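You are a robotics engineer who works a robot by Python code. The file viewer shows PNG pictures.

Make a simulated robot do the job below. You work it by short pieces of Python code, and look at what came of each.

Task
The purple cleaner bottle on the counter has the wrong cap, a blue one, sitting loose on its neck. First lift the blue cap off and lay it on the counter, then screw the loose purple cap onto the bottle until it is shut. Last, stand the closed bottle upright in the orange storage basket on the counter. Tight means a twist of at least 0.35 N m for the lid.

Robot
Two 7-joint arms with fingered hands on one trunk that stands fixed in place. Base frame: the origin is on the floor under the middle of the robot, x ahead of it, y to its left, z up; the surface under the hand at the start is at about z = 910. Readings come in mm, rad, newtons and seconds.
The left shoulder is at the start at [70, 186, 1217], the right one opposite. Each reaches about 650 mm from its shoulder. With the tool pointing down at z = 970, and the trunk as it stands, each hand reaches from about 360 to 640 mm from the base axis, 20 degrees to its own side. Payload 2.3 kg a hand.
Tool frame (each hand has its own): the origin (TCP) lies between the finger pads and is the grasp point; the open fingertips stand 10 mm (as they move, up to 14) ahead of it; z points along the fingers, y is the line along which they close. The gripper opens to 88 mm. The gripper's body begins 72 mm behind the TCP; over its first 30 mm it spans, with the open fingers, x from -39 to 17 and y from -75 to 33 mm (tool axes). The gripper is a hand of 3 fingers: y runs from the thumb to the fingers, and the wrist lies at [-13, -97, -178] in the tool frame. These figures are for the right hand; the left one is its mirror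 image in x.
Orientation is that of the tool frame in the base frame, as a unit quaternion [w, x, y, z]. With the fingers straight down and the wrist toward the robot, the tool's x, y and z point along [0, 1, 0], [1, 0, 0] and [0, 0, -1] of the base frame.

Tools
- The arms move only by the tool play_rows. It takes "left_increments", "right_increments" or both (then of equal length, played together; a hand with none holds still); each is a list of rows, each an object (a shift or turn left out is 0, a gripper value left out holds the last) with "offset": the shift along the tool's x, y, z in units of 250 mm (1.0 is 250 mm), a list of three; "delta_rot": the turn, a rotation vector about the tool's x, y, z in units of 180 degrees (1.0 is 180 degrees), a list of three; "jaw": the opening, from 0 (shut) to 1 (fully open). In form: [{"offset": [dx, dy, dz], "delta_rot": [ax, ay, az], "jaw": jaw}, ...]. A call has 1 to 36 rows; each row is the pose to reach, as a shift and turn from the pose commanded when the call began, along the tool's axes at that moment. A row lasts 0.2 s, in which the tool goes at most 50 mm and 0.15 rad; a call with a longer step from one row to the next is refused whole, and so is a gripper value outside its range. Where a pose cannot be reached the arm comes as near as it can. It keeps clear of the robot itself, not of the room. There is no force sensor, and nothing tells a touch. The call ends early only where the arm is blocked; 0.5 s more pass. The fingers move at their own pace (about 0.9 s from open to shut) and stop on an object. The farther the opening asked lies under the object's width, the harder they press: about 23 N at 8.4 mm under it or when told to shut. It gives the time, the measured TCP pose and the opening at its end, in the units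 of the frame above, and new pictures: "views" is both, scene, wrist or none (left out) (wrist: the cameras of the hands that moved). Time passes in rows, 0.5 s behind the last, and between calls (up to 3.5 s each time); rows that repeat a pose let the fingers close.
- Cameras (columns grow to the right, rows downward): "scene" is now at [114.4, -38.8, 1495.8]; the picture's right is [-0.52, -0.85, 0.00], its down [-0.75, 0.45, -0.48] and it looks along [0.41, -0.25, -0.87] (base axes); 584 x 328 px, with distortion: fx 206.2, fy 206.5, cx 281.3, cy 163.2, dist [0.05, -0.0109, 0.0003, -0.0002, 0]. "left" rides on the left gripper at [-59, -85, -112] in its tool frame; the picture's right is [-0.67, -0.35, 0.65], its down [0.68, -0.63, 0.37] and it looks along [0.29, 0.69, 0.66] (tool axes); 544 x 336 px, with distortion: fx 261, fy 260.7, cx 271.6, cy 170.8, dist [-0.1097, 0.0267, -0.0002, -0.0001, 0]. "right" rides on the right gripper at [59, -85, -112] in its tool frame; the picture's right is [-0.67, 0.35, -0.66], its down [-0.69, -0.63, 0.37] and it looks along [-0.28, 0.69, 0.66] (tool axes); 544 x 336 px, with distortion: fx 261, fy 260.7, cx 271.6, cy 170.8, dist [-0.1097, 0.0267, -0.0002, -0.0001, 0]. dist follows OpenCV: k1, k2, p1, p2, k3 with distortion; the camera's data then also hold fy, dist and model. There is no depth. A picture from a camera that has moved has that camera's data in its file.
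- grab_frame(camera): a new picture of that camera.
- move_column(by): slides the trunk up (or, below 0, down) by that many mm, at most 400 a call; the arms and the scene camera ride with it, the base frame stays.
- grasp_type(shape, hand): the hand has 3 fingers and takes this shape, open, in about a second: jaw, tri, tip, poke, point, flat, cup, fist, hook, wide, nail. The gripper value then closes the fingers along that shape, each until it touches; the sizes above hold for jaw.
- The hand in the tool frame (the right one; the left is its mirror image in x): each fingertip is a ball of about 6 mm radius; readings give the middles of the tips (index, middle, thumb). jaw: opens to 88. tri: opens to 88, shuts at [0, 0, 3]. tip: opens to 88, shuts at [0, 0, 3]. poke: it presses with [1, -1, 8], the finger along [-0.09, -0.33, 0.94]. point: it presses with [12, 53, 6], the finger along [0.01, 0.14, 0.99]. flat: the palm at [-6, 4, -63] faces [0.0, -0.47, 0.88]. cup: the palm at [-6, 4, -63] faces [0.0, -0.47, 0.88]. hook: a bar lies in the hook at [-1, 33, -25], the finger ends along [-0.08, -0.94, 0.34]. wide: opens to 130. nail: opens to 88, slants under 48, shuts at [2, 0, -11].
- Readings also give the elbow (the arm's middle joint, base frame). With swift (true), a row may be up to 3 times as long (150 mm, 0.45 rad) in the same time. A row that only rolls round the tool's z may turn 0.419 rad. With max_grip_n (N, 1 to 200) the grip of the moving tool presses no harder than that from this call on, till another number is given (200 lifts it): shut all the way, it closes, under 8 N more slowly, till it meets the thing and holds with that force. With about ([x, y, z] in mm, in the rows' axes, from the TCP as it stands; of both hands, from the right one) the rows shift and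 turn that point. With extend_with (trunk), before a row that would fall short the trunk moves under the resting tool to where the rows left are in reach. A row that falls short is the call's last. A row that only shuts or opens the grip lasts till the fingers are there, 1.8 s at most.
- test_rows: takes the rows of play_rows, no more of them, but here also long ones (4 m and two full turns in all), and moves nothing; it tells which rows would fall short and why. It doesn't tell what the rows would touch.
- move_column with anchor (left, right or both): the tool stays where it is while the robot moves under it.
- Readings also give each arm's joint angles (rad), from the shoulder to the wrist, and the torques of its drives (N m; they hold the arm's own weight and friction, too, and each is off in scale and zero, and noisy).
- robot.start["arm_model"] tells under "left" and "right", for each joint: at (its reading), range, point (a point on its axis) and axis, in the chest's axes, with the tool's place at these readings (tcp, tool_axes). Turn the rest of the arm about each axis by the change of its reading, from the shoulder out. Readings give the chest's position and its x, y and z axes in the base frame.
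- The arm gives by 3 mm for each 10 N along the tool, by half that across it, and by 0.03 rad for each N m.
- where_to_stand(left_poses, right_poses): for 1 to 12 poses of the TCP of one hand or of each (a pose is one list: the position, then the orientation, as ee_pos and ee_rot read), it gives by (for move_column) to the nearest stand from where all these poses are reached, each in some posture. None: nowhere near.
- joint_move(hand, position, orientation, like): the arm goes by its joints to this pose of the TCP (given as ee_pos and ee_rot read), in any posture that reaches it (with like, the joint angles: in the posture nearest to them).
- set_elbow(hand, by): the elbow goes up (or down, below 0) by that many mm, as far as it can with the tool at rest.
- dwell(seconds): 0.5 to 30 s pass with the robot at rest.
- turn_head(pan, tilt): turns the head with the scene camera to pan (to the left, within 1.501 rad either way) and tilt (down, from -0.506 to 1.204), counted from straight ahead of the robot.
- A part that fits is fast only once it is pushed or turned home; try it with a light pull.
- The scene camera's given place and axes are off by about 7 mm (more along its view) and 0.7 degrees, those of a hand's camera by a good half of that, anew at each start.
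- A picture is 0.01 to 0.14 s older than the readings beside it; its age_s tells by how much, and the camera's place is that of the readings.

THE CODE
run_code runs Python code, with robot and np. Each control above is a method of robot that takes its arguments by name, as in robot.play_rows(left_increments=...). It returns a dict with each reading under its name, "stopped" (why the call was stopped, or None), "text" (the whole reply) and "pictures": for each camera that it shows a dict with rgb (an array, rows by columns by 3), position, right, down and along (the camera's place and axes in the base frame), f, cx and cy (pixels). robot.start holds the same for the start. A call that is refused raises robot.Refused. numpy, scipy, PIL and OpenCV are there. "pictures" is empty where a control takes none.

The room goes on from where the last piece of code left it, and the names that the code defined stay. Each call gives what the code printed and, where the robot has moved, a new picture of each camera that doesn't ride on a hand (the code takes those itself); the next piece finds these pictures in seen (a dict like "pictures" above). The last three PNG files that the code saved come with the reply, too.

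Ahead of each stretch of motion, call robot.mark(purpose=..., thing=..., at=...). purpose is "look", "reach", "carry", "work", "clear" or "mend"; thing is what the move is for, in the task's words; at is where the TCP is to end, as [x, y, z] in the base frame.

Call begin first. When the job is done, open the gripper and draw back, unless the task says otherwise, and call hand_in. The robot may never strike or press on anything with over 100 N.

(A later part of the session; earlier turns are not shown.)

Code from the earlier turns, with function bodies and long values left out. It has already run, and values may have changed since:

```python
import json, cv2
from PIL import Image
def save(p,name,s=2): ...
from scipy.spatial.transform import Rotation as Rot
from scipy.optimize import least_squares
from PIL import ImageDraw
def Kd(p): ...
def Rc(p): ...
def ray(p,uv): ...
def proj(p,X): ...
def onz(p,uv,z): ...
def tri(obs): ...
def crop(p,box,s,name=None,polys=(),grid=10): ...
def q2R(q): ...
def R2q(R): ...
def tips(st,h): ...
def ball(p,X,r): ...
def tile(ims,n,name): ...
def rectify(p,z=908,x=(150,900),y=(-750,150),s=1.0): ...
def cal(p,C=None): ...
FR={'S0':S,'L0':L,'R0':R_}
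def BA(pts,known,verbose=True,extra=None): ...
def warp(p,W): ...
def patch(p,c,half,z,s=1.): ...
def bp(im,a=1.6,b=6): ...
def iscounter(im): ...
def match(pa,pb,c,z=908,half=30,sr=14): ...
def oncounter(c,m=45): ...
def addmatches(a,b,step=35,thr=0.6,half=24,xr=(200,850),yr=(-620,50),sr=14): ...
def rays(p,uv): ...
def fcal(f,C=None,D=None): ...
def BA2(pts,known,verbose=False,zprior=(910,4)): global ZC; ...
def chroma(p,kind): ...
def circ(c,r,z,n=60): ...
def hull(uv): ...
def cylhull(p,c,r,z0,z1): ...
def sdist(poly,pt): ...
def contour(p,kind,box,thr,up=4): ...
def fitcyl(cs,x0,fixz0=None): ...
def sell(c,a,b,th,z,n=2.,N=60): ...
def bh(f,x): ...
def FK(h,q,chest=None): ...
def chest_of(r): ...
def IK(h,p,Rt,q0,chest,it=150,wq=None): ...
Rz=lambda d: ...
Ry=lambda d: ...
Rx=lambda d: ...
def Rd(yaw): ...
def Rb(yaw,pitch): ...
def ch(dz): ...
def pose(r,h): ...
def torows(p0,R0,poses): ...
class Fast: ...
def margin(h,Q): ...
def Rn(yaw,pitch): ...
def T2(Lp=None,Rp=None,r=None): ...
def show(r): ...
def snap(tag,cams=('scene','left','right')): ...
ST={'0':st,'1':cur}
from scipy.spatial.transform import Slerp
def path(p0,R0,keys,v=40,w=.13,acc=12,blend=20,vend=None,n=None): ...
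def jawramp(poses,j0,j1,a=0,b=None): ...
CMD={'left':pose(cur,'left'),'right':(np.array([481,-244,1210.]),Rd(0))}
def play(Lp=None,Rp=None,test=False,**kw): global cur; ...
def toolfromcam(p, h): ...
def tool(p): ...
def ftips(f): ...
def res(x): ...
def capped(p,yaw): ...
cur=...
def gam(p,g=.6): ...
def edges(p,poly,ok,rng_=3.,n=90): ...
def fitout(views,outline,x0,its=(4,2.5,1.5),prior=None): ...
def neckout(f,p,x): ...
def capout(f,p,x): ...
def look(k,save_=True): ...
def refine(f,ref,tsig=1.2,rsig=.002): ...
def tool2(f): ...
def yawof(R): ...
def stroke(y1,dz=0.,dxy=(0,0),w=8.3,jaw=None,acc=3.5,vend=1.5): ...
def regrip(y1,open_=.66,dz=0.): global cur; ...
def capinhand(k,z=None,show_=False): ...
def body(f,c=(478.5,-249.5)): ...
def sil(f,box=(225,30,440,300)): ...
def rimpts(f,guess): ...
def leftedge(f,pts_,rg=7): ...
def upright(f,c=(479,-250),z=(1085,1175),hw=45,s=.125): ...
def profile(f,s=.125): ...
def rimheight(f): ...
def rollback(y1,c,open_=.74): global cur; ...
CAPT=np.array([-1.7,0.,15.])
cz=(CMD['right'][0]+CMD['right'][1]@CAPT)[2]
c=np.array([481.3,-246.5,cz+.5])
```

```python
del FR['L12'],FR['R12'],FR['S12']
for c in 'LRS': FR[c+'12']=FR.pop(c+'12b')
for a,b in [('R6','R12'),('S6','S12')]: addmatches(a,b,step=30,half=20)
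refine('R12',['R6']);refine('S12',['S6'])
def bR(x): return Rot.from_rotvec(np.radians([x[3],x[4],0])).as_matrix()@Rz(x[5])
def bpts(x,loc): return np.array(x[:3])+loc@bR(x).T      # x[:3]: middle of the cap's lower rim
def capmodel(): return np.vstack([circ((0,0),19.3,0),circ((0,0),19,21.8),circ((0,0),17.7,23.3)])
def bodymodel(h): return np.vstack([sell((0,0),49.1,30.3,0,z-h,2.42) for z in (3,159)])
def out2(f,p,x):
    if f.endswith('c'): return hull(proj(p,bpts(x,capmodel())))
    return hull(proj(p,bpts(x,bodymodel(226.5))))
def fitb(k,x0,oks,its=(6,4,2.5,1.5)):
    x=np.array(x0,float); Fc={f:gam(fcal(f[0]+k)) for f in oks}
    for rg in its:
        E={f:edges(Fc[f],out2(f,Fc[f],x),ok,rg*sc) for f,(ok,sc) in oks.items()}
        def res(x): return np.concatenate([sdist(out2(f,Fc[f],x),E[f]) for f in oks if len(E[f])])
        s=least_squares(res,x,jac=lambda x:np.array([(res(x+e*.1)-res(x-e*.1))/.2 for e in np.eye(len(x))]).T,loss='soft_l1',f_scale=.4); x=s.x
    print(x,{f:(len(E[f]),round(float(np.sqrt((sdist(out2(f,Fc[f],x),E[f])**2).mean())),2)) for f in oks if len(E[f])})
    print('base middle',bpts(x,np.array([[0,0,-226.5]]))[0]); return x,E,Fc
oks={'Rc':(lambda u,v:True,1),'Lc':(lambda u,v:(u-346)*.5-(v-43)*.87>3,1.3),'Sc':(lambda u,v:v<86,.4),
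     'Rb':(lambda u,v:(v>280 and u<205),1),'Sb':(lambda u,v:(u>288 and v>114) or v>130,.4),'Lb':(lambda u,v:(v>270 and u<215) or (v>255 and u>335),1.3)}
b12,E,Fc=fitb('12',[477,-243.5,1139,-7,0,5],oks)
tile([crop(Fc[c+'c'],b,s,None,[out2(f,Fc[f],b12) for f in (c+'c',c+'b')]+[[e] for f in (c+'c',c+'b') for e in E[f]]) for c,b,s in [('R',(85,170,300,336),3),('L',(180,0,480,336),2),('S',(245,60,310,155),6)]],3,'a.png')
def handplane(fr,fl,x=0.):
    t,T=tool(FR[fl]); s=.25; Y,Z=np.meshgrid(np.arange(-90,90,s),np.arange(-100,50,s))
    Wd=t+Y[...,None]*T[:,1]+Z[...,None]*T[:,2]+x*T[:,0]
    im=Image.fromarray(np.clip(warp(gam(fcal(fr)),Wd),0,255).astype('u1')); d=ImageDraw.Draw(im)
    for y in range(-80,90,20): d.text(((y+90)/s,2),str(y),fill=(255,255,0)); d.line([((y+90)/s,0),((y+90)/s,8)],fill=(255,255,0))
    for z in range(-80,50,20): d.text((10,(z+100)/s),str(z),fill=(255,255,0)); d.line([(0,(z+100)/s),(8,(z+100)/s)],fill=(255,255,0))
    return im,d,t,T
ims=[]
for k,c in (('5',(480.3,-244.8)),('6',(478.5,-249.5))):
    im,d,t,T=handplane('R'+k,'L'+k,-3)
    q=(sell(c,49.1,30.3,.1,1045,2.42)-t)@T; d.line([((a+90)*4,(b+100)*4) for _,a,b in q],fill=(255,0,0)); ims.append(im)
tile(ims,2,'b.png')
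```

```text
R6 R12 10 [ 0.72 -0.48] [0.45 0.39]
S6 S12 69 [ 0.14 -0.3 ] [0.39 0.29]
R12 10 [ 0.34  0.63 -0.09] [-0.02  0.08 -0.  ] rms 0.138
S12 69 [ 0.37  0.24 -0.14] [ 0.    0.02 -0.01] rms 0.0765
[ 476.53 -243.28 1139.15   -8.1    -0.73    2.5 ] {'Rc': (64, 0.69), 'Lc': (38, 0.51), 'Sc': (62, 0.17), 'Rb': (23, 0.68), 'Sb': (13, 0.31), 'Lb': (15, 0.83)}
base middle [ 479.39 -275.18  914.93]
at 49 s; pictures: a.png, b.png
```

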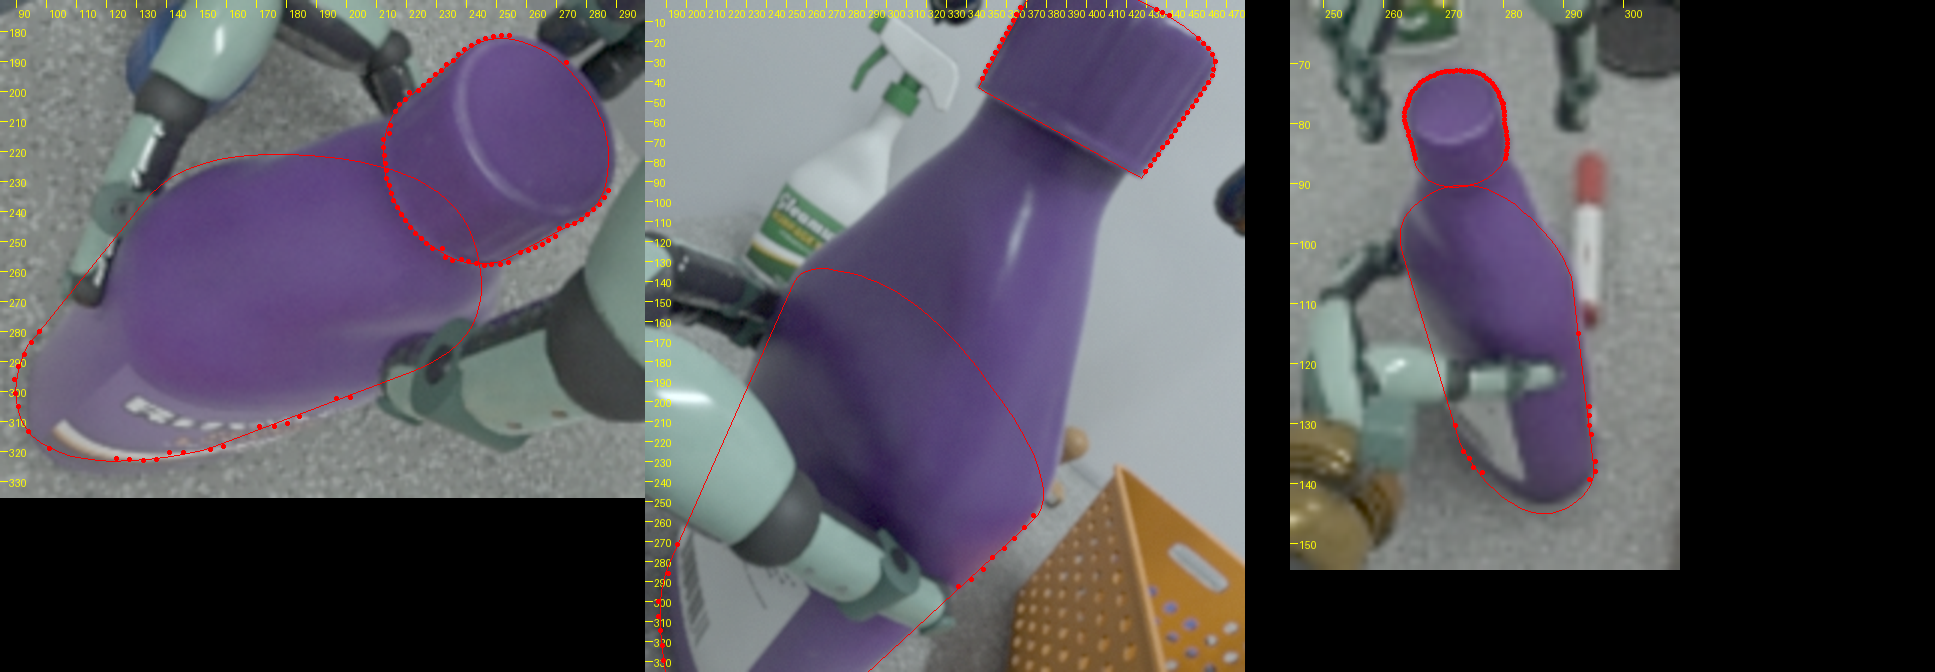

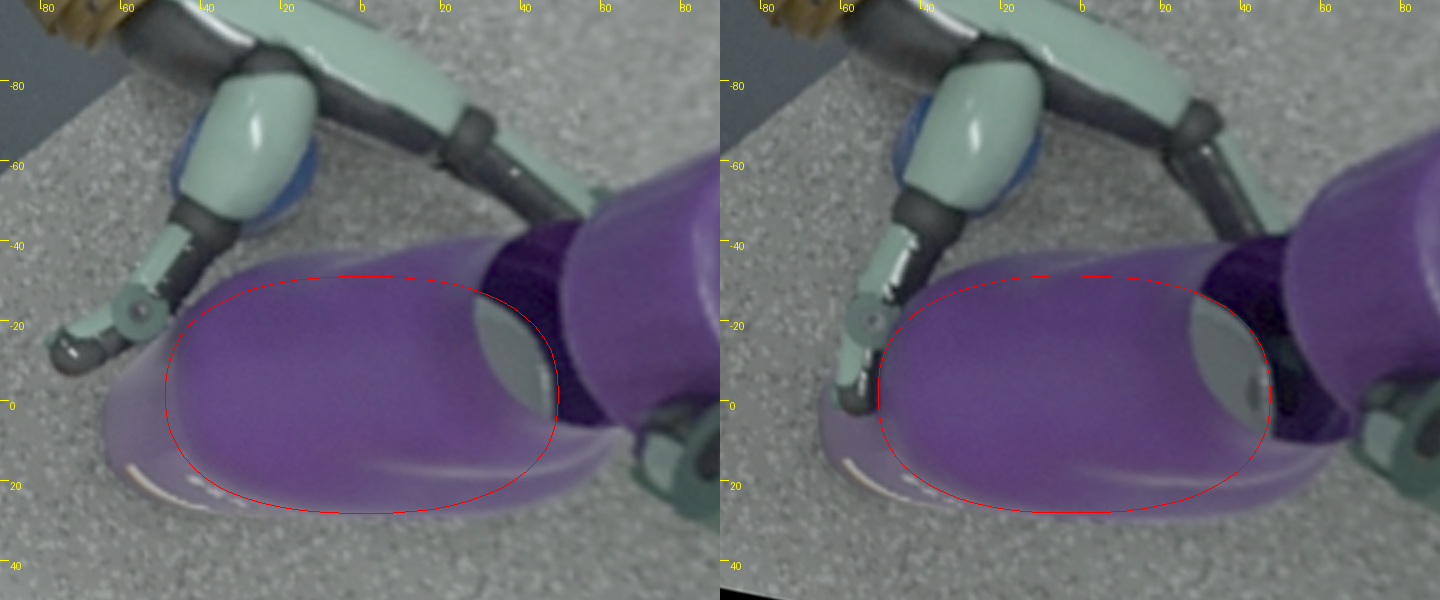

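```python
t,T=tool2('R12'); print('hand',t)
Rt=Rot.from_rotvec(np.radians([b12[3],b12[4],0])).as_matrix()@Rd(58)
CAPT=np.array([-1.9,0.,15.5])
tp=b12[:3]-Rt@CAPT; print('target',tp,'cap now in tool',T.T@(b12[:3]-t))
dR=Rt@T.T
goal=(CMD['right'][0]+tp-t,dR@CMD['right'][1])
Rp=jawramp(path(*CMD['right'],[goal],v=6,w=.05,acc=3,vend=1.5),.74,.6)
Rp+=[[goal[0],goal[1],j] for j in (.48,.38,0.,0.)]
if play(None,Rp,test=True):
    robot.mark(purpose='mend',thing='purple cap',at=tp.tolist())
    play(None,Rp); look('13',False)
    x,im=capinhand('13',15.5); tile([im,crop(gam(FR['L13']),(320,0,500,150),4)],2,'a.png')
```

```text
hand [ 477.26 -248.41 1153.68]
target [ 474.72 -240.1  1154.33] cap now in tool [ 3.25  3.88 14.57]
9 rows: every row is in reach
right err [-0.52 -0.91  1.04] rot(deg, base) [-0.15  0.01 -0.31]
9 rows ["right joints allow a turn about the tool's z of: [2.793, -0.349]"]
R tcp [ 478.14 -237.67 1153.13] rim [ 479.95 -240.98 1137.98] off [ 0.82 -0.38  1.07] rot [-0.04  0.09 -0.37] | L tcp [ 482.4  -249.14 1042.17] off [ 1.52  1.5  -1.59] rot [0.08 0.54 0.08]
   Rq [2.306, 0.721, 0.801, 1.157, -0.674, -1.161, -0.874] tq [7.66, -2.62, 4.15, -1.27, 0.5, 0.36, 0.01] w 29.4 [[4.8, 22.2, 2.7], [-10.3, 22.3, 3.5], [0.5, -22.9, 2.6]]
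   Lq [0.916, -0.318, 1.948, 0.833, -0.325, 0.26, -0.613] tq [7.65, -4.78, 1.21, 3.54, -0.39, -0.95, -0.16] w 85.7 [[-5.0, 50.4, 1.6], [10.5, 50.1, 2.0], [-1.2, -52.1, 0.1]] chest [6.8, -2.7, 1218.3]
13 cap in tool [-0.   -2.41 10.82] 43 2.19
at 53 s; pictures: scene, a.png
```

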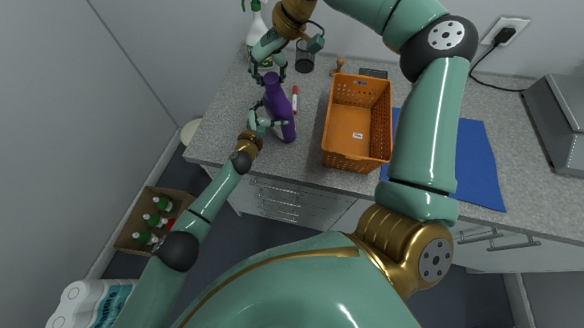

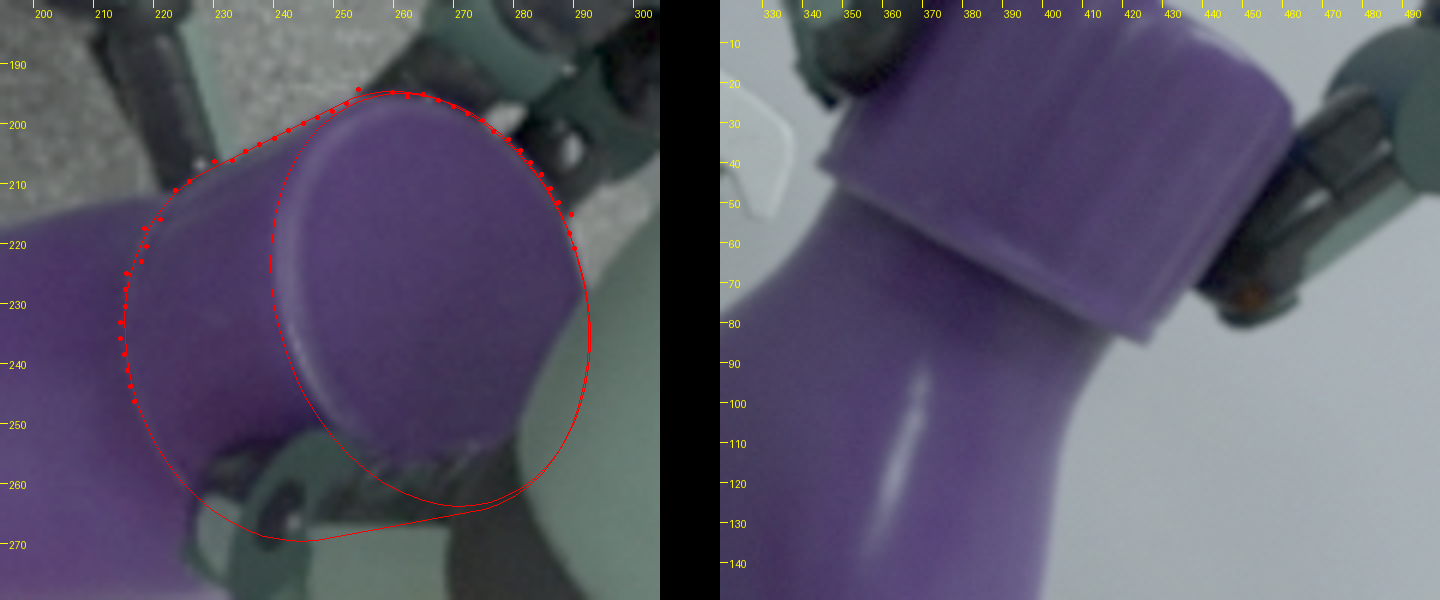

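```python
pL,RL=CMD['left']; p0,R0=CMD['right']; c0=p0+R0@CAPT
print('cmd rim',c0)
GB=pL-55*RL[:,2]
Lp=[[pL,RL,j] for j in (.7,.8,.9)]+path(pL,RL,[(GB,RL)],v=22,acc=9)
for w in Lp[3:]: w[2]=.9
R1=Rd(58); c1=np.array([480.,-244.5,c0[2]+6.])
sl=Slerp([0,1],Rot.from_matrix([R0,R1])); Rp=[[p0,R0,None]]*4
for s,h in [(0,.4),(.04,.8),(.16,1),(.34,1),(.54,1),(.73,1),(.88,1),(.97,1),(1,1)]:
    R=sl(s).as_matrix(); c=c0+(c1-c0)*[s,s,h]; Rp.append([c-R@CAPT,R,None])
if play(Lp,Rp,test=True):
    robot.mark(purpose='mend',thing='purple cleaner bottle',at=Rp[-1][0].tolist())
    play(Lp,Rp); look('14',False)
    x,im=capinhand('14'); save(gam(FR['L14'],.8),'a.png'); save(gam(FR['R14'],.8),'b.png')
```

```text
cmd rim [ 479.17 -240.59 1136.91]
13 rows: every row is in reach
left err [-0.04  0.81 -0.39] rot(deg, base) [-0.1  -0.1   0.11]
right err [-0.09 -1.81  0.99] rot(deg, base) [-0.11  0.03  0.2 ]
13 rows ["left joints allow a turn about the tool's z of: [0.698, -1.571]", "right joints allow a turn about the tool's z of: [2.793, -0.175]"]
R tcp [ 478.97 -244.48 1160.5 ] rim [ 480.53 -245.53 1145.  ] off [ 0.58 -0.98  2.09] rot [-0.19  0.22  0.17] | L tcp [ 473.72 -195.2  1056.7 ] off [-1.82  1.9   1.51] rot [-0.06 -0.14 -0.02]
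   Rq [2.244, 0.766, 0.862, 1.038, -0.559, -1.244, -0.967] tq [13.22, -1.94, 5.89, -2.11, 0.77, 0.46, 0.07] w 27.6 [[5.5, 21.8, 2.3], [-8.0, 23.3, 3.7], [0.2, -21.9, 1.8]]
   Lq [0.902, -0.007, 1.883, 1.299, -0.159, 0.422, -0.684] tq [5.77, -1.75, 2.35, 2.14, -0.26, -0.32, -0.02] w 118.9 [[-5.4, 64.4, -7.8], [9.4, 64.3, -5.7], [0.3, -64.7, -8.3]] chest [8.5, -5.4, 1219.0]
14 cap in tool [ 0.43 -2.25 11.22] 43 0.7
at 57 s; pictures: scene, a.png, b.png
```

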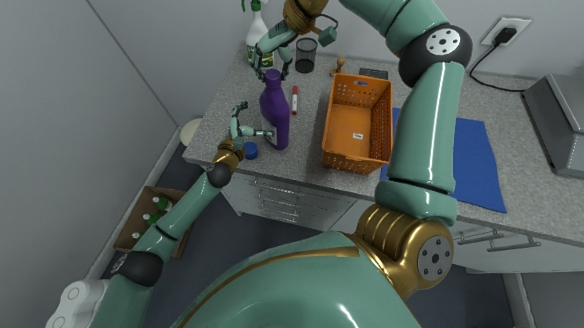

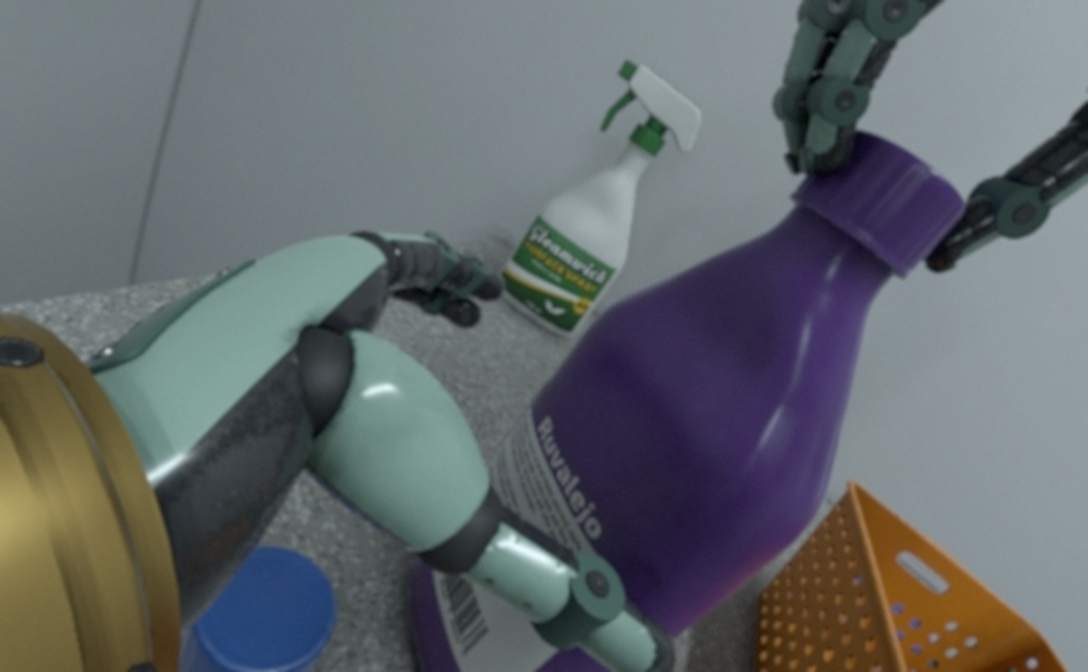

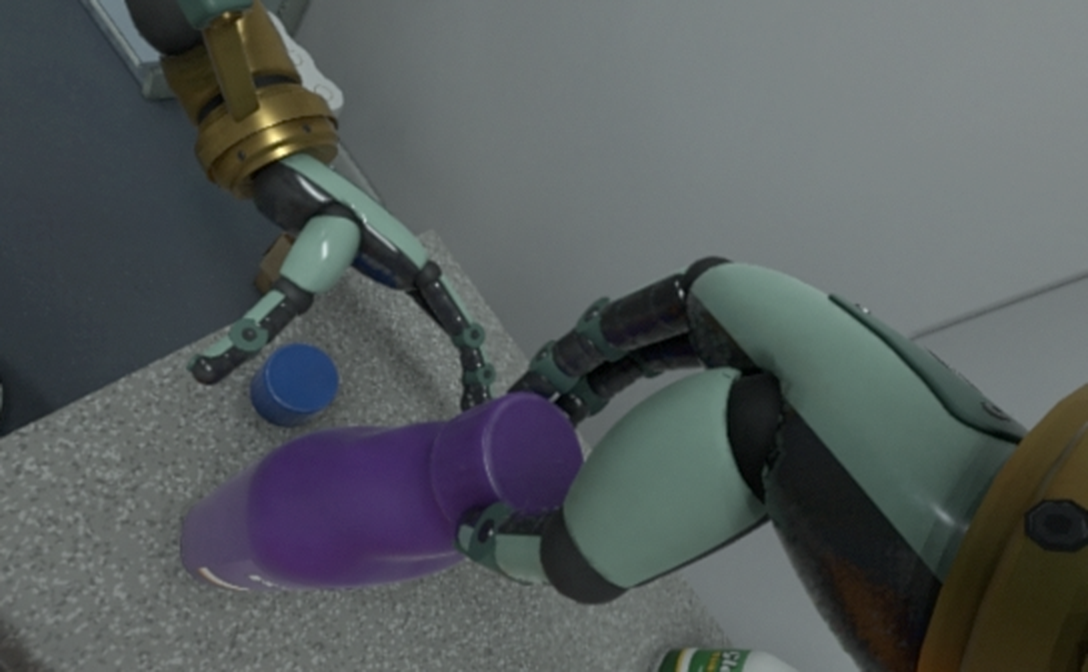

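```python
for a,b in [('R6','R14'),('S6','S14'),('R1','L14'),('L0','L14')]: addmatches(a,b,step=30,half=20)
refine('R14',['R6']);refine('S14',['S6'])
try: refine('L14',['R1','L0'])
except Exception as e: print(e)
oks={'Rc':(lambda u,v:not(v>248 and u>218) and not(u>283 and v>222),.7),'Lc':(lambda u,v:(u>430 and v<100) or (u>450 and v>120 and u<463),1),'Sc':(lambda u,v:v<72,.4),
     'Rb':(lambda u,v:(v>260 and u<205) or u<120,1),'Sb':(lambda u,v:(u>285 and v>110) or v>138,.4),'Lb':(lambda u,v:(v>280 and u<225) or (v>255 and u>345) or (u<285 and 165<v<235),1.3)}
b14,E,Fc=fitb('14',[480,-245.5,1144,0,0,3],oks)
tile([crop(Fc[c+'c'],b,s,None,[out2(f,Fc[f],b14) for f in (c+'c',c+'b')]+[[e] for f in (c+'c',c+'b') for e in E[f]]) for c,b,s in [('R',(85,170,300,336),3),('L',(190,0,500,336),2),('S',(245,60,310,155),6)]],3,'a.png')
t,T=tool2('R14'); print(t,T.T@(b14[:3]-t))
```

```text
R6 R14 12 [ 1. -1.] [0.44 0.21]
S6 S14 55 [-0.22  0.06] [0.51 0.32]
R1 L14 7 [ 0.95 -0.14] [0.23 0.19]
L0 L14 7 [-0.11  0.83] [0.36 0.09]
R14 12 [0.13 0.4  0.06] [0.05 0.06 0.03] rms 0.129
S14 55 [ 0.84 -0.48  0.58] [ 0.05  0.06 -0.01] rms 0.08549999999999999
L14 14 [-0.4  -0.15  0.05] [-0.01  0.04 -0.05] rms 0.0825
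[ 479.27 -244.31 1145.66    1.46    1.48   10.57] {'Rc': (35, 0.41), 'Lc': (27, 0.42), 'Sc': (22, 0.27), 'Rb': (34, 0.78), 'Sb': (34, 0.28), 'Lb': (18, 0.93)}
base middle [ 473.42 -238.56  919.31]
[ 478.97 -243.92 1160.5 ] [-0.51 -0.1  14.84]
at 57 s; pictures: a.png
```

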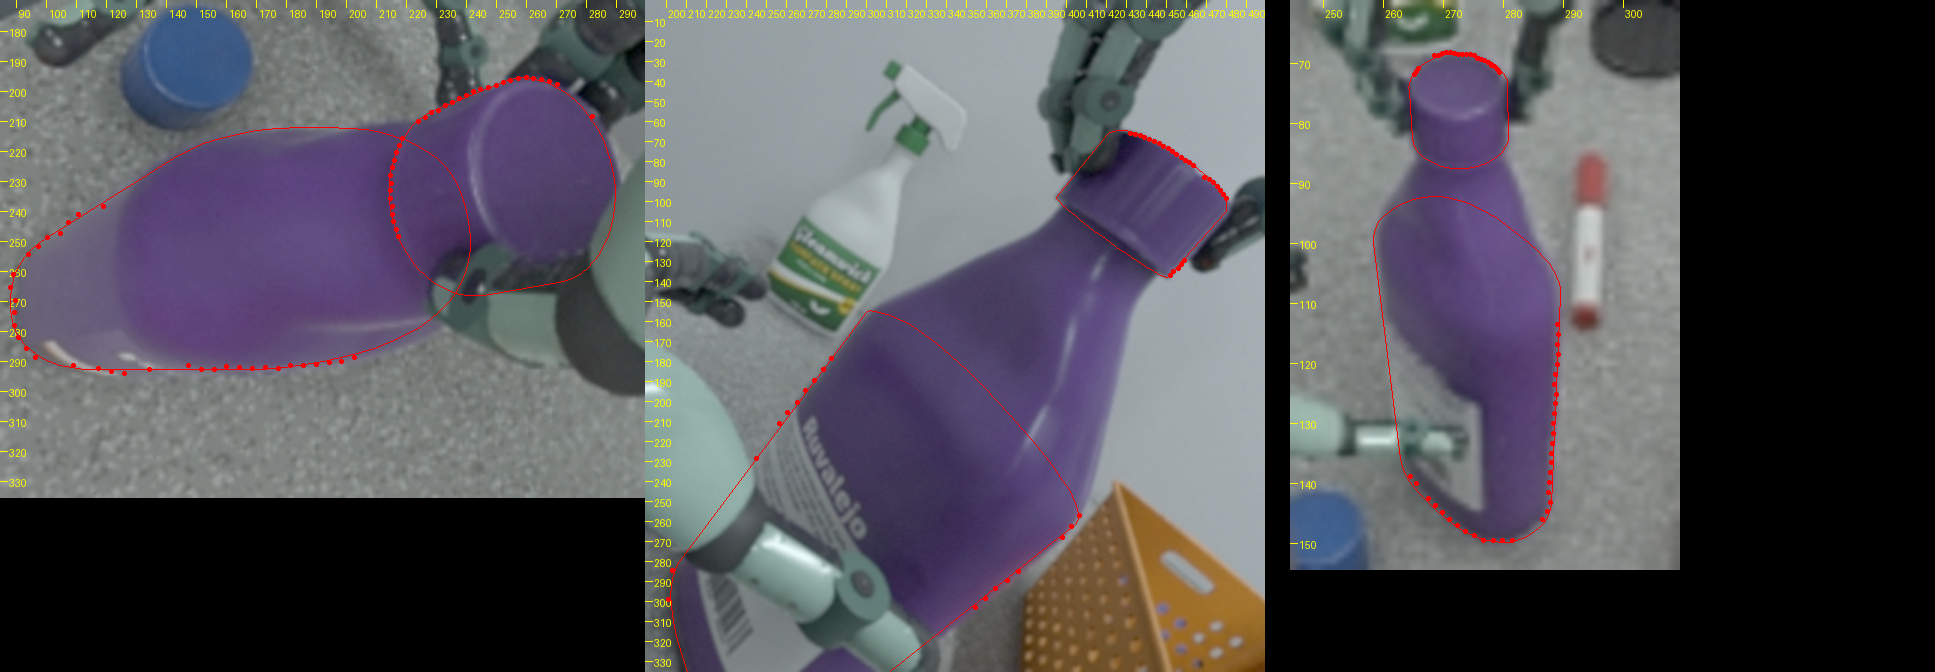

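```python
p0,R0=CMD['right']; c0=p0+R0@CAPT
Rfix=Rot.from_rotvec(np.radians([-1.1,-1.1,0])).as_matrix()
R1=Rz(-93)@Rfix@R0; c1=np.array([480.,-245.,1134.5])
sl=Slerp([0,1],Rot.from_matrix([R0,R1])); Rp=[]
N=15; u=np.arange(1,N+1)/N; ss=.45*u+.55*(3*u**2-2*u**3)
for i,s in enumerate(ss):
    h=max(0,(i-N+3)/6); R=sl(s).as_matrix(); c=c0+(c1-c0)*[s,s,h]; Rp.append([c-R@CAPT,R,None])
for h in (.6,.8,.93,1.): Rp.append([c0+(c1-c0)*[1,1,h]-R1@CAPT,R1,None])
if play(None,Rp,test=True):
    robot.mark(purpose='mend',thing='purple cleaner bottle',at=Rp[-1][0].tolist())
    play(None,Rp); look('15',False)
    x,im=capinhand('15'); save(gam(FR['L15'],.8),'a.png'); save(gam(FR['R15'],.8),'b.png')
```

```text
19 rows: every row is in reach
right err [-0.2  -0.94  3.76] rot(deg, base) [ 0.1  -0.1   0.03]
19 rows ["right joints allow a turn about the tool's z of: [1.047, -1.745]"]
R tcp [ 482.14 -243.91 1153.68] rim [ 480.77 -245.69 1138.23] off [ 0.74 -0.75  3.74] rot [ 0.21 -0.11  0.05] | L tcp [ 473.27 -195.72 1055.89] off [-2.27  1.38  0.7 ] rot [-0.13 -0.13  0.03]
   Rq [2.674, 0.155, 0.136, 1.593, -0.908, -0.747, 1.185] tq [9.24, -0.43, 1.45, -3.64, -0.33, 0.23, 0.02] w 27.8 [[5.5, 21.8, 2.3], [-7.8, 23.4, 3.0], [2.1, -21.6, 1.6]]
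   Lq [0.906, -0.016, 1.883, 1.285, -0.155, 0.417, -0.684] tq [6.55, -2.33, 2.2, 2.08, -0.16, -0.38, 0.0] w 118.9 [[-5.4, 64.4, -7.8], [9.4, 64.3, -5.7], [0.3, -64.7, -8.3]] chest [7.3, -2.8, 1218.5]
15 cap in tool [ 1.43 -2.94 10.15] 47 0.58
at 61 s; pictures: scene, a.png, b.png
```

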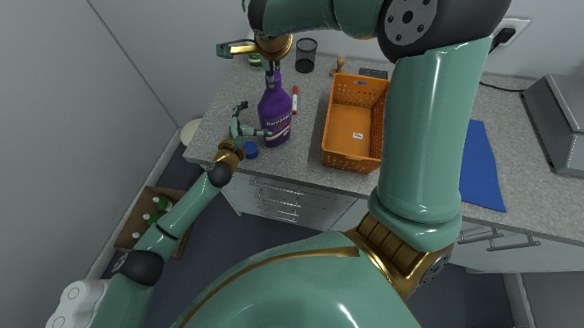

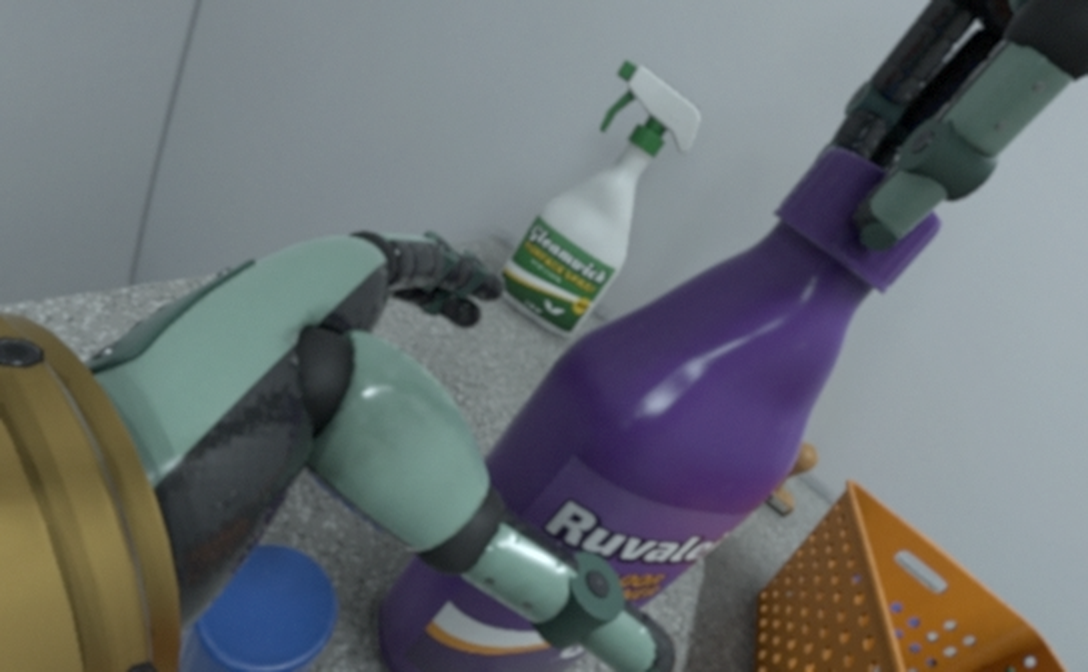

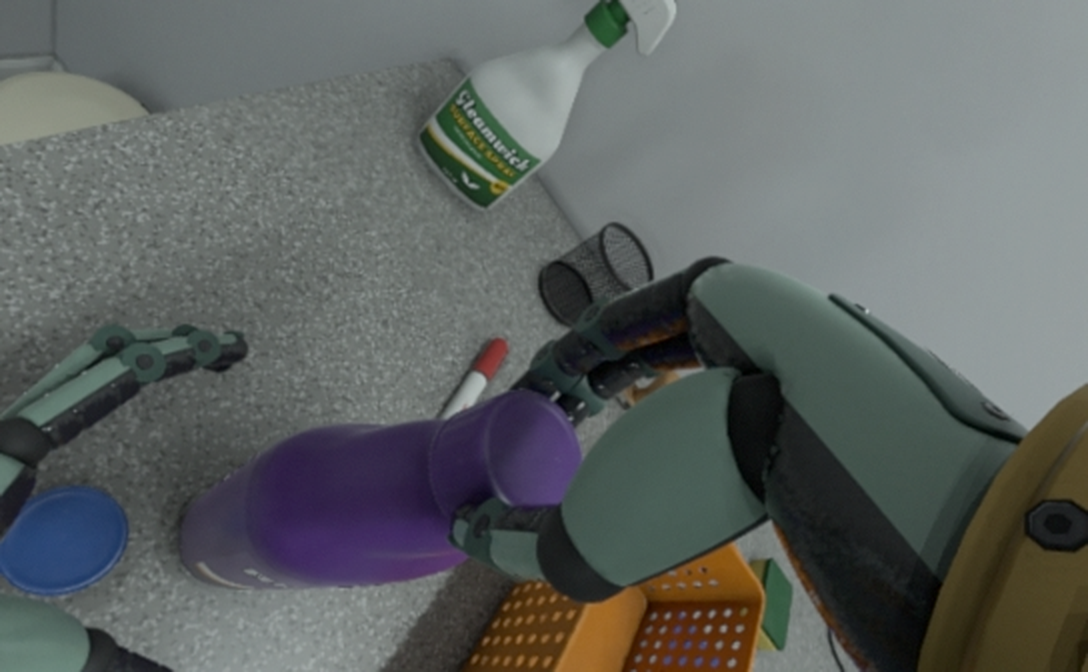

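```python
for a,b in [('R2','R15'),('R1','R15'),('S6','S15'),('R1','L15'),('L0','L15')]: addmatches(a,b,step=30,half=20)
refine('R15',['R1','R2']);refine('S15',['S6']);refine('L15',['R1','L0'])
oks={'Rc':(lambda u,v:not(v>245 and u>218) and not(u>283 and v>222),.7),'Lc':(lambda u,v:(u<425 and v<105) or (u>445 and v>112),1),
     'Rb':(lambda u,v:(v>260 and u<205) or u<120,1),'Sb':(lambda u,v:(u>285 and v>104) or v>139 or (u<265 and 108<v<126),.4),'Lb':(lambda u,v:(v>280 and u<215) or (v>255 and u>335) or (u<285 and 185<v<228),1.3)}
b15,E,Fc=fitb('15',[480,-245.5,1138,0,0,-85],oks)
tile([crop(Fc[c+'b'],b,s,None,[out2(f,Fc[c+'b'],b15) for f in (c+'c',c+'b')]+[[e] for f in (c+'c',c+'b') for e in E.get(f,[])]) for c,b,s in [('R',(85,170,300,336),3),('L',(180,0,490,336),2),('S',(245,60,310,155),6)]],3,'a.png')
t,T=tool2('R15'); print(t,T.T@(b15[:3]-t)); print(tool2('L15')[0],CMD['left'][0])
```

```text
R2 R15 39 [0.86 0.04] [0.1  0.11]
R1 R15 60 [ 1.39 -0.81] [0.23 0.13]
S6 S15 61 [ 0.19 -0.06] [0.45 0.31]
R1 L15 6 [-0.45  0.34] [0.29 0.29]
L0 L15 6 [-1.48  1.28] [0.28 0.3 ]
R15 99 [-0.88 -0.02  0.62] [ 0.07  0.09 -0.01] rms 0.063
S15 61 [ 0.1   0.01 -0.23] [-0.    0.01 -0.  ] rms 0.081
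L15 12 [-0.18  0.03  0.52] [ 0.01 -0.01 -0.07] rms 0.11699999999999999
[ 480.89 -244.94 1139.8     0.37    0.66  -93.91] {'Rc': (43, 0.49), 'Lc': (36, 0.62), 'Rb': (38, 0.83), 'Sb': (38, 0.26), 'Lb': (22, 0.68)}
base middle [ 478.28 -243.46  913.32]
[ 481.08 -243.81 1154.14] [-0.72  0.62 14.35]
[ 472.99 -195.79 1056.39] [ 475.54 -197.11 1055.19]
at 61 s; pictures: a.png
```

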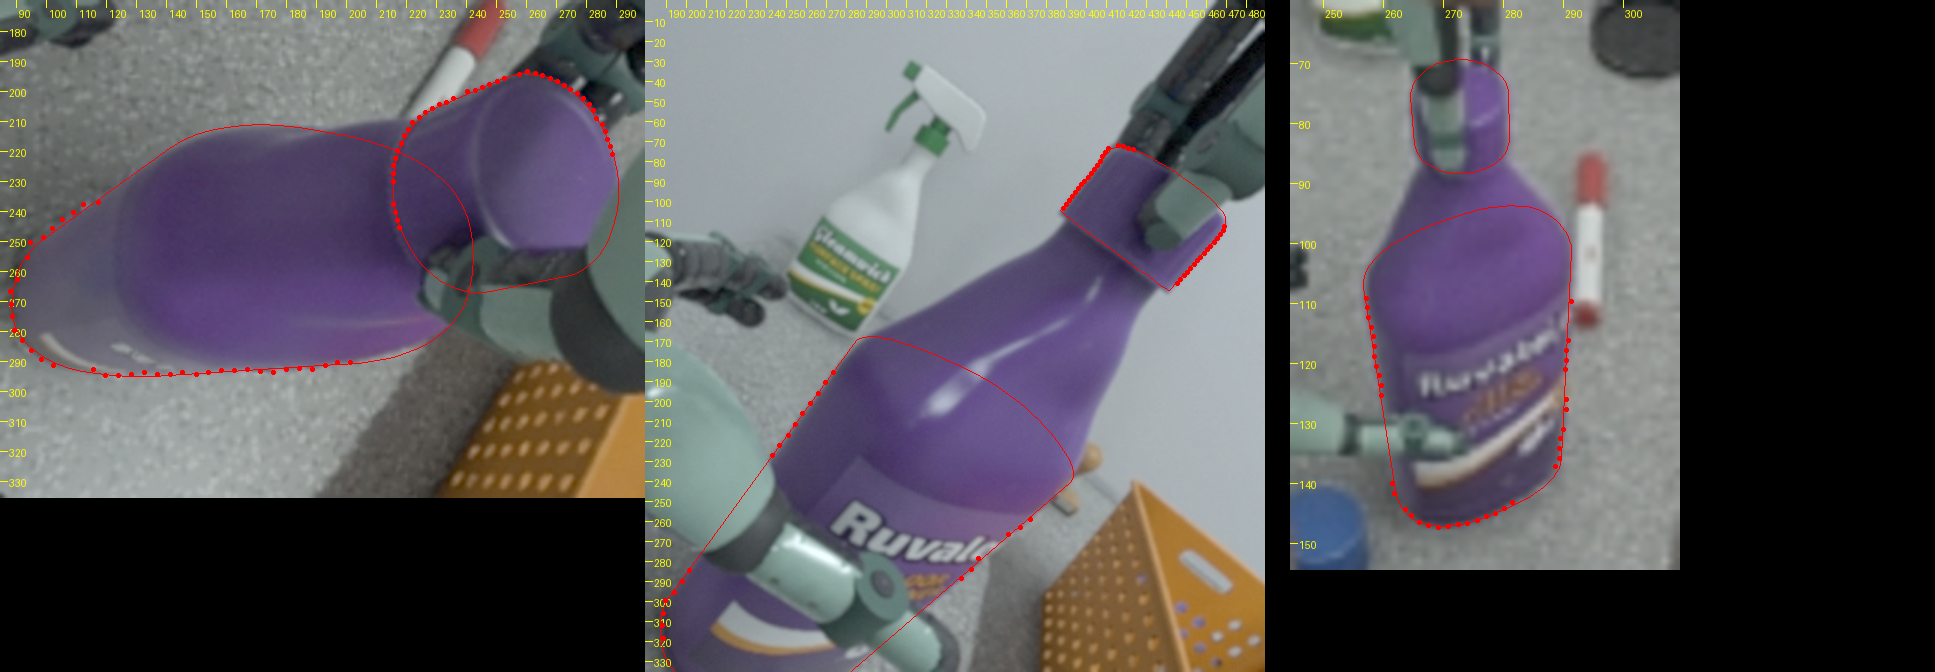

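```python
tl_,Tl=tool2('L15')
RG=Rn(-89,12); ctr=np.array([479.7,-244.3,1045.])
G=ctr-4*RG[:,2]+1*RG[:,1]; Gc=G+(CMD['left'][0]-tl_)*[.7,1,1]
Lp=jawramp(path(*CMD['left'],[(Gc,RG)],v=14,w=.04,acc=5,vend=2),.9,.66)
Lp+=[[Gc,RG,j] for j in (.58,.51,.46,.41,.35,0.)]
p0,R0=CMD['right']; Rp=[[p0+[0,0,-z],R0,None] for z in (.7,1.3,1.6)]
if play(Lp,Rp,test=True):
    robot.mark(purpose='mend',thing='purple cleaner bottle',at=G.tolist())
    play(Lp,Rp); look('16',False)
    x,im=capinhand('16'); save(gam(FR['L16'],.8),'a.png'); save(gam(FR['R16'],.8),'b.png')
```

```text
13 rows: every row is in reach
left err [-0.71  1.59  0.67] rot(deg, base) [0.11 0.05 0.21]
right err [-0.4  -0.04  4.86] rot(deg, base) [ 0.1  -0.1   0.03]
13 rows ["left joints allow a turn about the tool's z of: [0.175, -0.524]", "right joints allow a turn about the tool's z of: [1.047, -1.745]"]
R tcp [ 481.4  -242.96 1153.74] rim [ 480.   -244.71 1138.29] off [-0.01  0.2   5.4 ] rot [ 0.32 -0.03 -0.06] | L tcp [ 480.87 -239.41 1045.27] off [-1.55  2.28  0.64] rot [ 0.1  -0.04  0.17]
   Rq [2.67, 0.154, 0.136, 1.592, -0.908, -0.744, 1.187] tq [6.78, -0.52, 0.28, -1.27, -0.09, -0.15, -0.02] w 28.3 [[5.5, 21.8, 2.3], [-7.8, 23.4, 3.0], [0.4, -21.7, 1.7]]
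   Lq [0.981, -0.251, 1.871, 0.846, -0.161, 0.168, -0.67] tq [5.87, -1.9, 2.15, 2.07, -0.12, -0.04, 0.02] w 59.9 [[-5.0, 32.7, 4.3], [9.8, 33.9, 2.9], [0.0, -35.1, 2.9]] chest [7.6, -3.4, 1218.7]
16 cap in tool [ 1.11 -2.79  9.46] 43 0.57
at 66 s; pictures: scene, a.png, b.png
```

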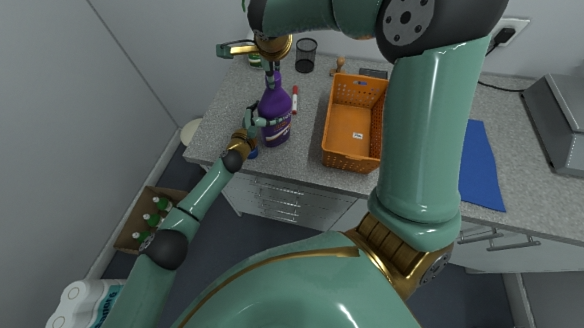

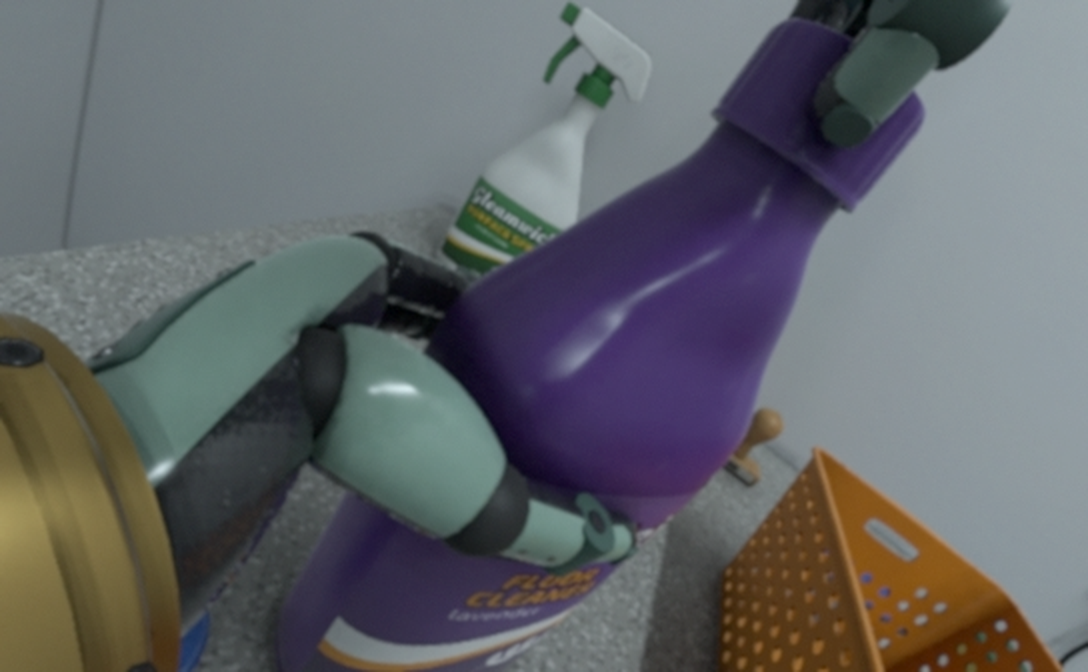

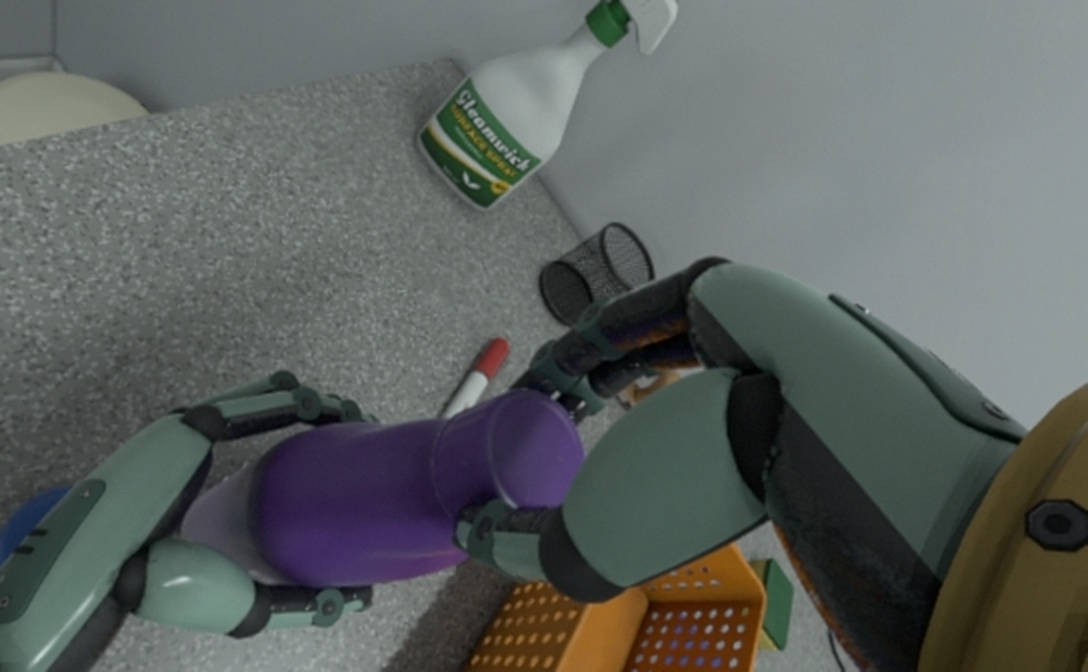

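```python
CAPT=np.array([-1.5,0.4,14.5])
def turn(deg,dz=0.,step=6.):
    p0,R0=CMD['right']; c=p0+R0@CAPT; N=max(1,int(np.ceil(abs(deg)/step))); out=[]
    for s in np.arange(1,N+1)/N:
        R=Rz(deg*s)@R0; out.append([c+[0,0,dz*s]-R@CAPT,R,None])
    return out
def wrench(h,r,r0):
    """load on the tool from the change of the drive torques (force N, moment N m, base axes)"""
    P_,T,ps,ax=FK(h,r[h+'_joint angles'],chest_of(r))
    J=np.vstack([np.cross(ax,(P_-ps)/1000).T,ax.T])
    d=np.array(r[h+'_joint torques'])-np.array(r0[h+'_joint torques'])
    sg=np.array([.7,.7,.5,.5,.12,.12,.03]); A=np.vstack([J.T/sg[:,None],np.diag([1/8,1/8,1/8,1/.3,1/.3,1/1.])])
    x=np.linalg.lstsq(A,np.r_[d/sg,np.zeros(6)],rcond=None)[0]; C=np.linalg.inv(A.T@A)
    return x,np.sqrt(C[5,5])
def shift(a,b,box):
    x0,y0,x1,y1=box; g=lambda f:cv2.GaussianBlur(FR[f]['rgb'][y0:y1,x0:x1].mean(2).astype('f4'),(0,0),.8)
    try: return cv2.findTransformECC(g(a),g(b),np.eye(2,3,dtype='f4'),cv2.MOTION_TRANSLATION)[1][:,2].round(2)
    except Exception: return None
def twist(k,k0='16'):
    for h in ('right','left'):
        x,s=wrench(h,ST[k],ST[k0]); print(h,'exerts',x.round(2),'+-',round(s,2))
    print('cap corner shift',shift('L'+k0,'L'+k,(348,42,372,66)),shift('L'+k0,'L'+k,(415,92,437,113)),'shoulder',shift('L'+k0,'L'+k,(325,60,365,100)),shift('L'+k0,'L'+k,(395,108,425,150)),'label',shift('L'+k0,'L'+k,(215,285,300,325)))
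Rp=turn(-14,-.1,5)
robot.mark(purpose='work',thing='purple cap',at=Rp[-1][0].tolist())
play(None,Rp); look('17',False); twist('17')
x,im=capinhand('17'); tile([im,crop(gam(FR['L17']),(320,0,500,150),4)],2,'a.png')
```

```text
right err [0.01 0.81 4.76] rot(deg, base) [-0.22 -0.14  0.48]
3 rows ["right joints allow a turn about the tool's z of: [0.873, -2.094]"]
R tcp [ 482.84 -241.83 1153.17] rim [ 481.68 -243.34 1138.71] off [1.05 1.58 4.92] rot [-0.09 -0.18  0.5 ] | L tcp [ 481.07 -239.76 1046.52] off [-1.34  1.93  1.89] rot [ 0.02 -0.18 -0.18]
   Rq [2.613, 0.042, 0.101, 1.492, -0.813, -0.871, 1.349] tq [6.17, 0.91, -1.37, -0.92, -0.16, -0.34, 0.05] w 27.6 [[7.5, 22.2, 3.5], [-8.0, 24.1, 3.7], [-5.0, -20.8, 2.1]]
   Lq [0.984, -0.258, 1.868, 0.829, -0.159, 0.152, -0.668] tq [6.07, -1.08, 1.63, 1.52, -0.02, -0.05, 0.07] w 59.9 [[-5.0, 32.7, 4.3], [9.8, 33.9, 2.9], [0.1, -33.4, 3.5]] chest [6.7, -0.9, 1217.4]
right exerts [ 0.77 -3.88 -2.31  0.29 -0.02  0.01] +- 0.14
left exerts [ 0.93  1.18 -0.92 -0.06  0.12 -0.4 ] +- 0.48
cap corner shift [0.81 0.34] [0.19 0.21] shoulder [0.92 0.02] [ 0.79 -0.04] label [-0.11 -0.48]
17 cap in tool [-0.46 -3.16  8.17] 46 0.59
at 67 s; pictures: scene, a.png
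```

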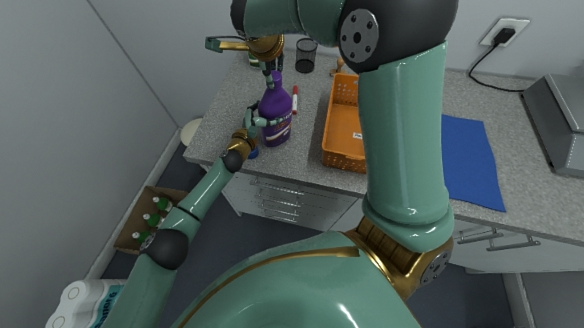

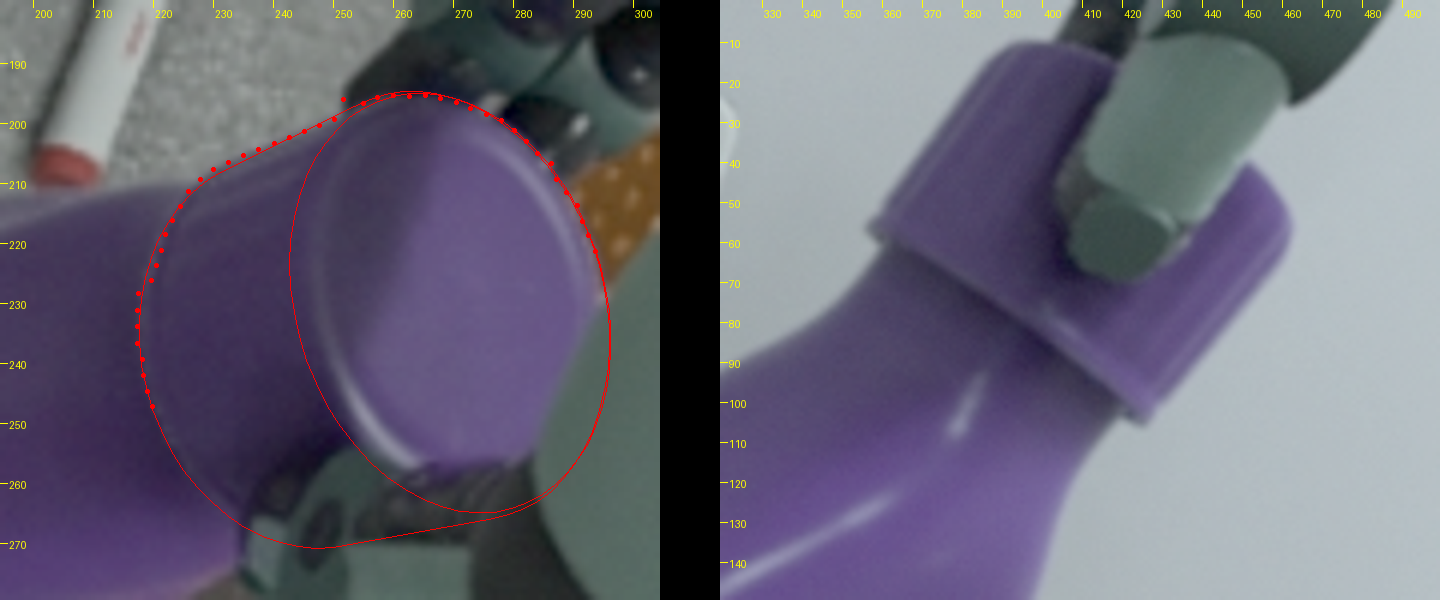

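```python
def turn2(deg,sx=0.,step=4.):
    p0,R0=CMD['right']; c=p0+R0@CAPT; N=max(1,int(np.ceil(abs(deg)/step))); out=[]
    for s in np.arange(1,N+1)/N:
        R=Rz(deg*s)@R0; out.append([c+s*sx*R[:,0]-R@CAPT,R,None])
    return out
Rp=turn2(-10,1.2)
robot.mark(purpose='work',thing='purple cap',at=Rp[-1][0].tolist())
play(None,Rp); look('18',False); twist('18')
print('L rot by reading',np.degrees(Rot.from_matrix(pose(cur,'left')[1]@CMD['left'][1].T).as_rotvec()))
x,im=capinhand('18'); tile([im,crop(gam(FR['L18']),(320,0,500,150),4)],2,'a.png')
```

```text
right err [-0.76 -0.57  5.09] rot(deg, base) [-0.13 -0.1   0.58]
3 rows ["right joints allow a turn about the tool's z of: [0.698, -2.269]"]
R tcp [ 484.51 -243.28 1154.35] rim [ 483.13 -244.52 1139.88] off [ 1.45 -0.25  6.13] rot [ 0.05 -0.24  0.77] | L tcp [ 480.82 -240.2  1047.34] off [-1.6   1.49  2.71] rot [-0.07 -0.02 -0.92]
   Rq [2.559, 0.002, 0.105, 1.391, -0.775, -1.007, 1.463] tq [6.37, 0.43, -1.67, -1.25, -0.04, -0.48, 0.31] w 26.6 [[5.4, 21.3, 3.3], [-8.0, 24.1, 3.7], [-5.7, -22.2, 1.3]]
   Lq [1.0, -0.248, 1.845, 0.834, -0.134, 0.143, -0.661] tq [6.02, 0.05, 1.6, 0.34, -0.01, 0.49, 0.04] w 59.7 [[-5.0, 32.7, 4.3], [8.7, 33.8, 3.3], [1.2, -33.5, 2.6]] chest [6.3, -2.2, 1216.9]
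right exerts [ 0.66 -3.34 -1.43  0.25  0.01 -0.35] +- 0.15
left exerts [ 3.75  0.81 -2.6  -0.03  0.14 -0.43] +- 0.49
cap corner shift [1.74 0.81] [0.99 1.27] shoulder [1.81 0.48] [1.34 1.27] label [ 4.27 -1.76]
L rot by reading [-0.    0.05 -0.94]
18 cap in tool [-1.46 -3.89  7.99] 42 0.7
at 68 s; pictures: scene, a.png
```

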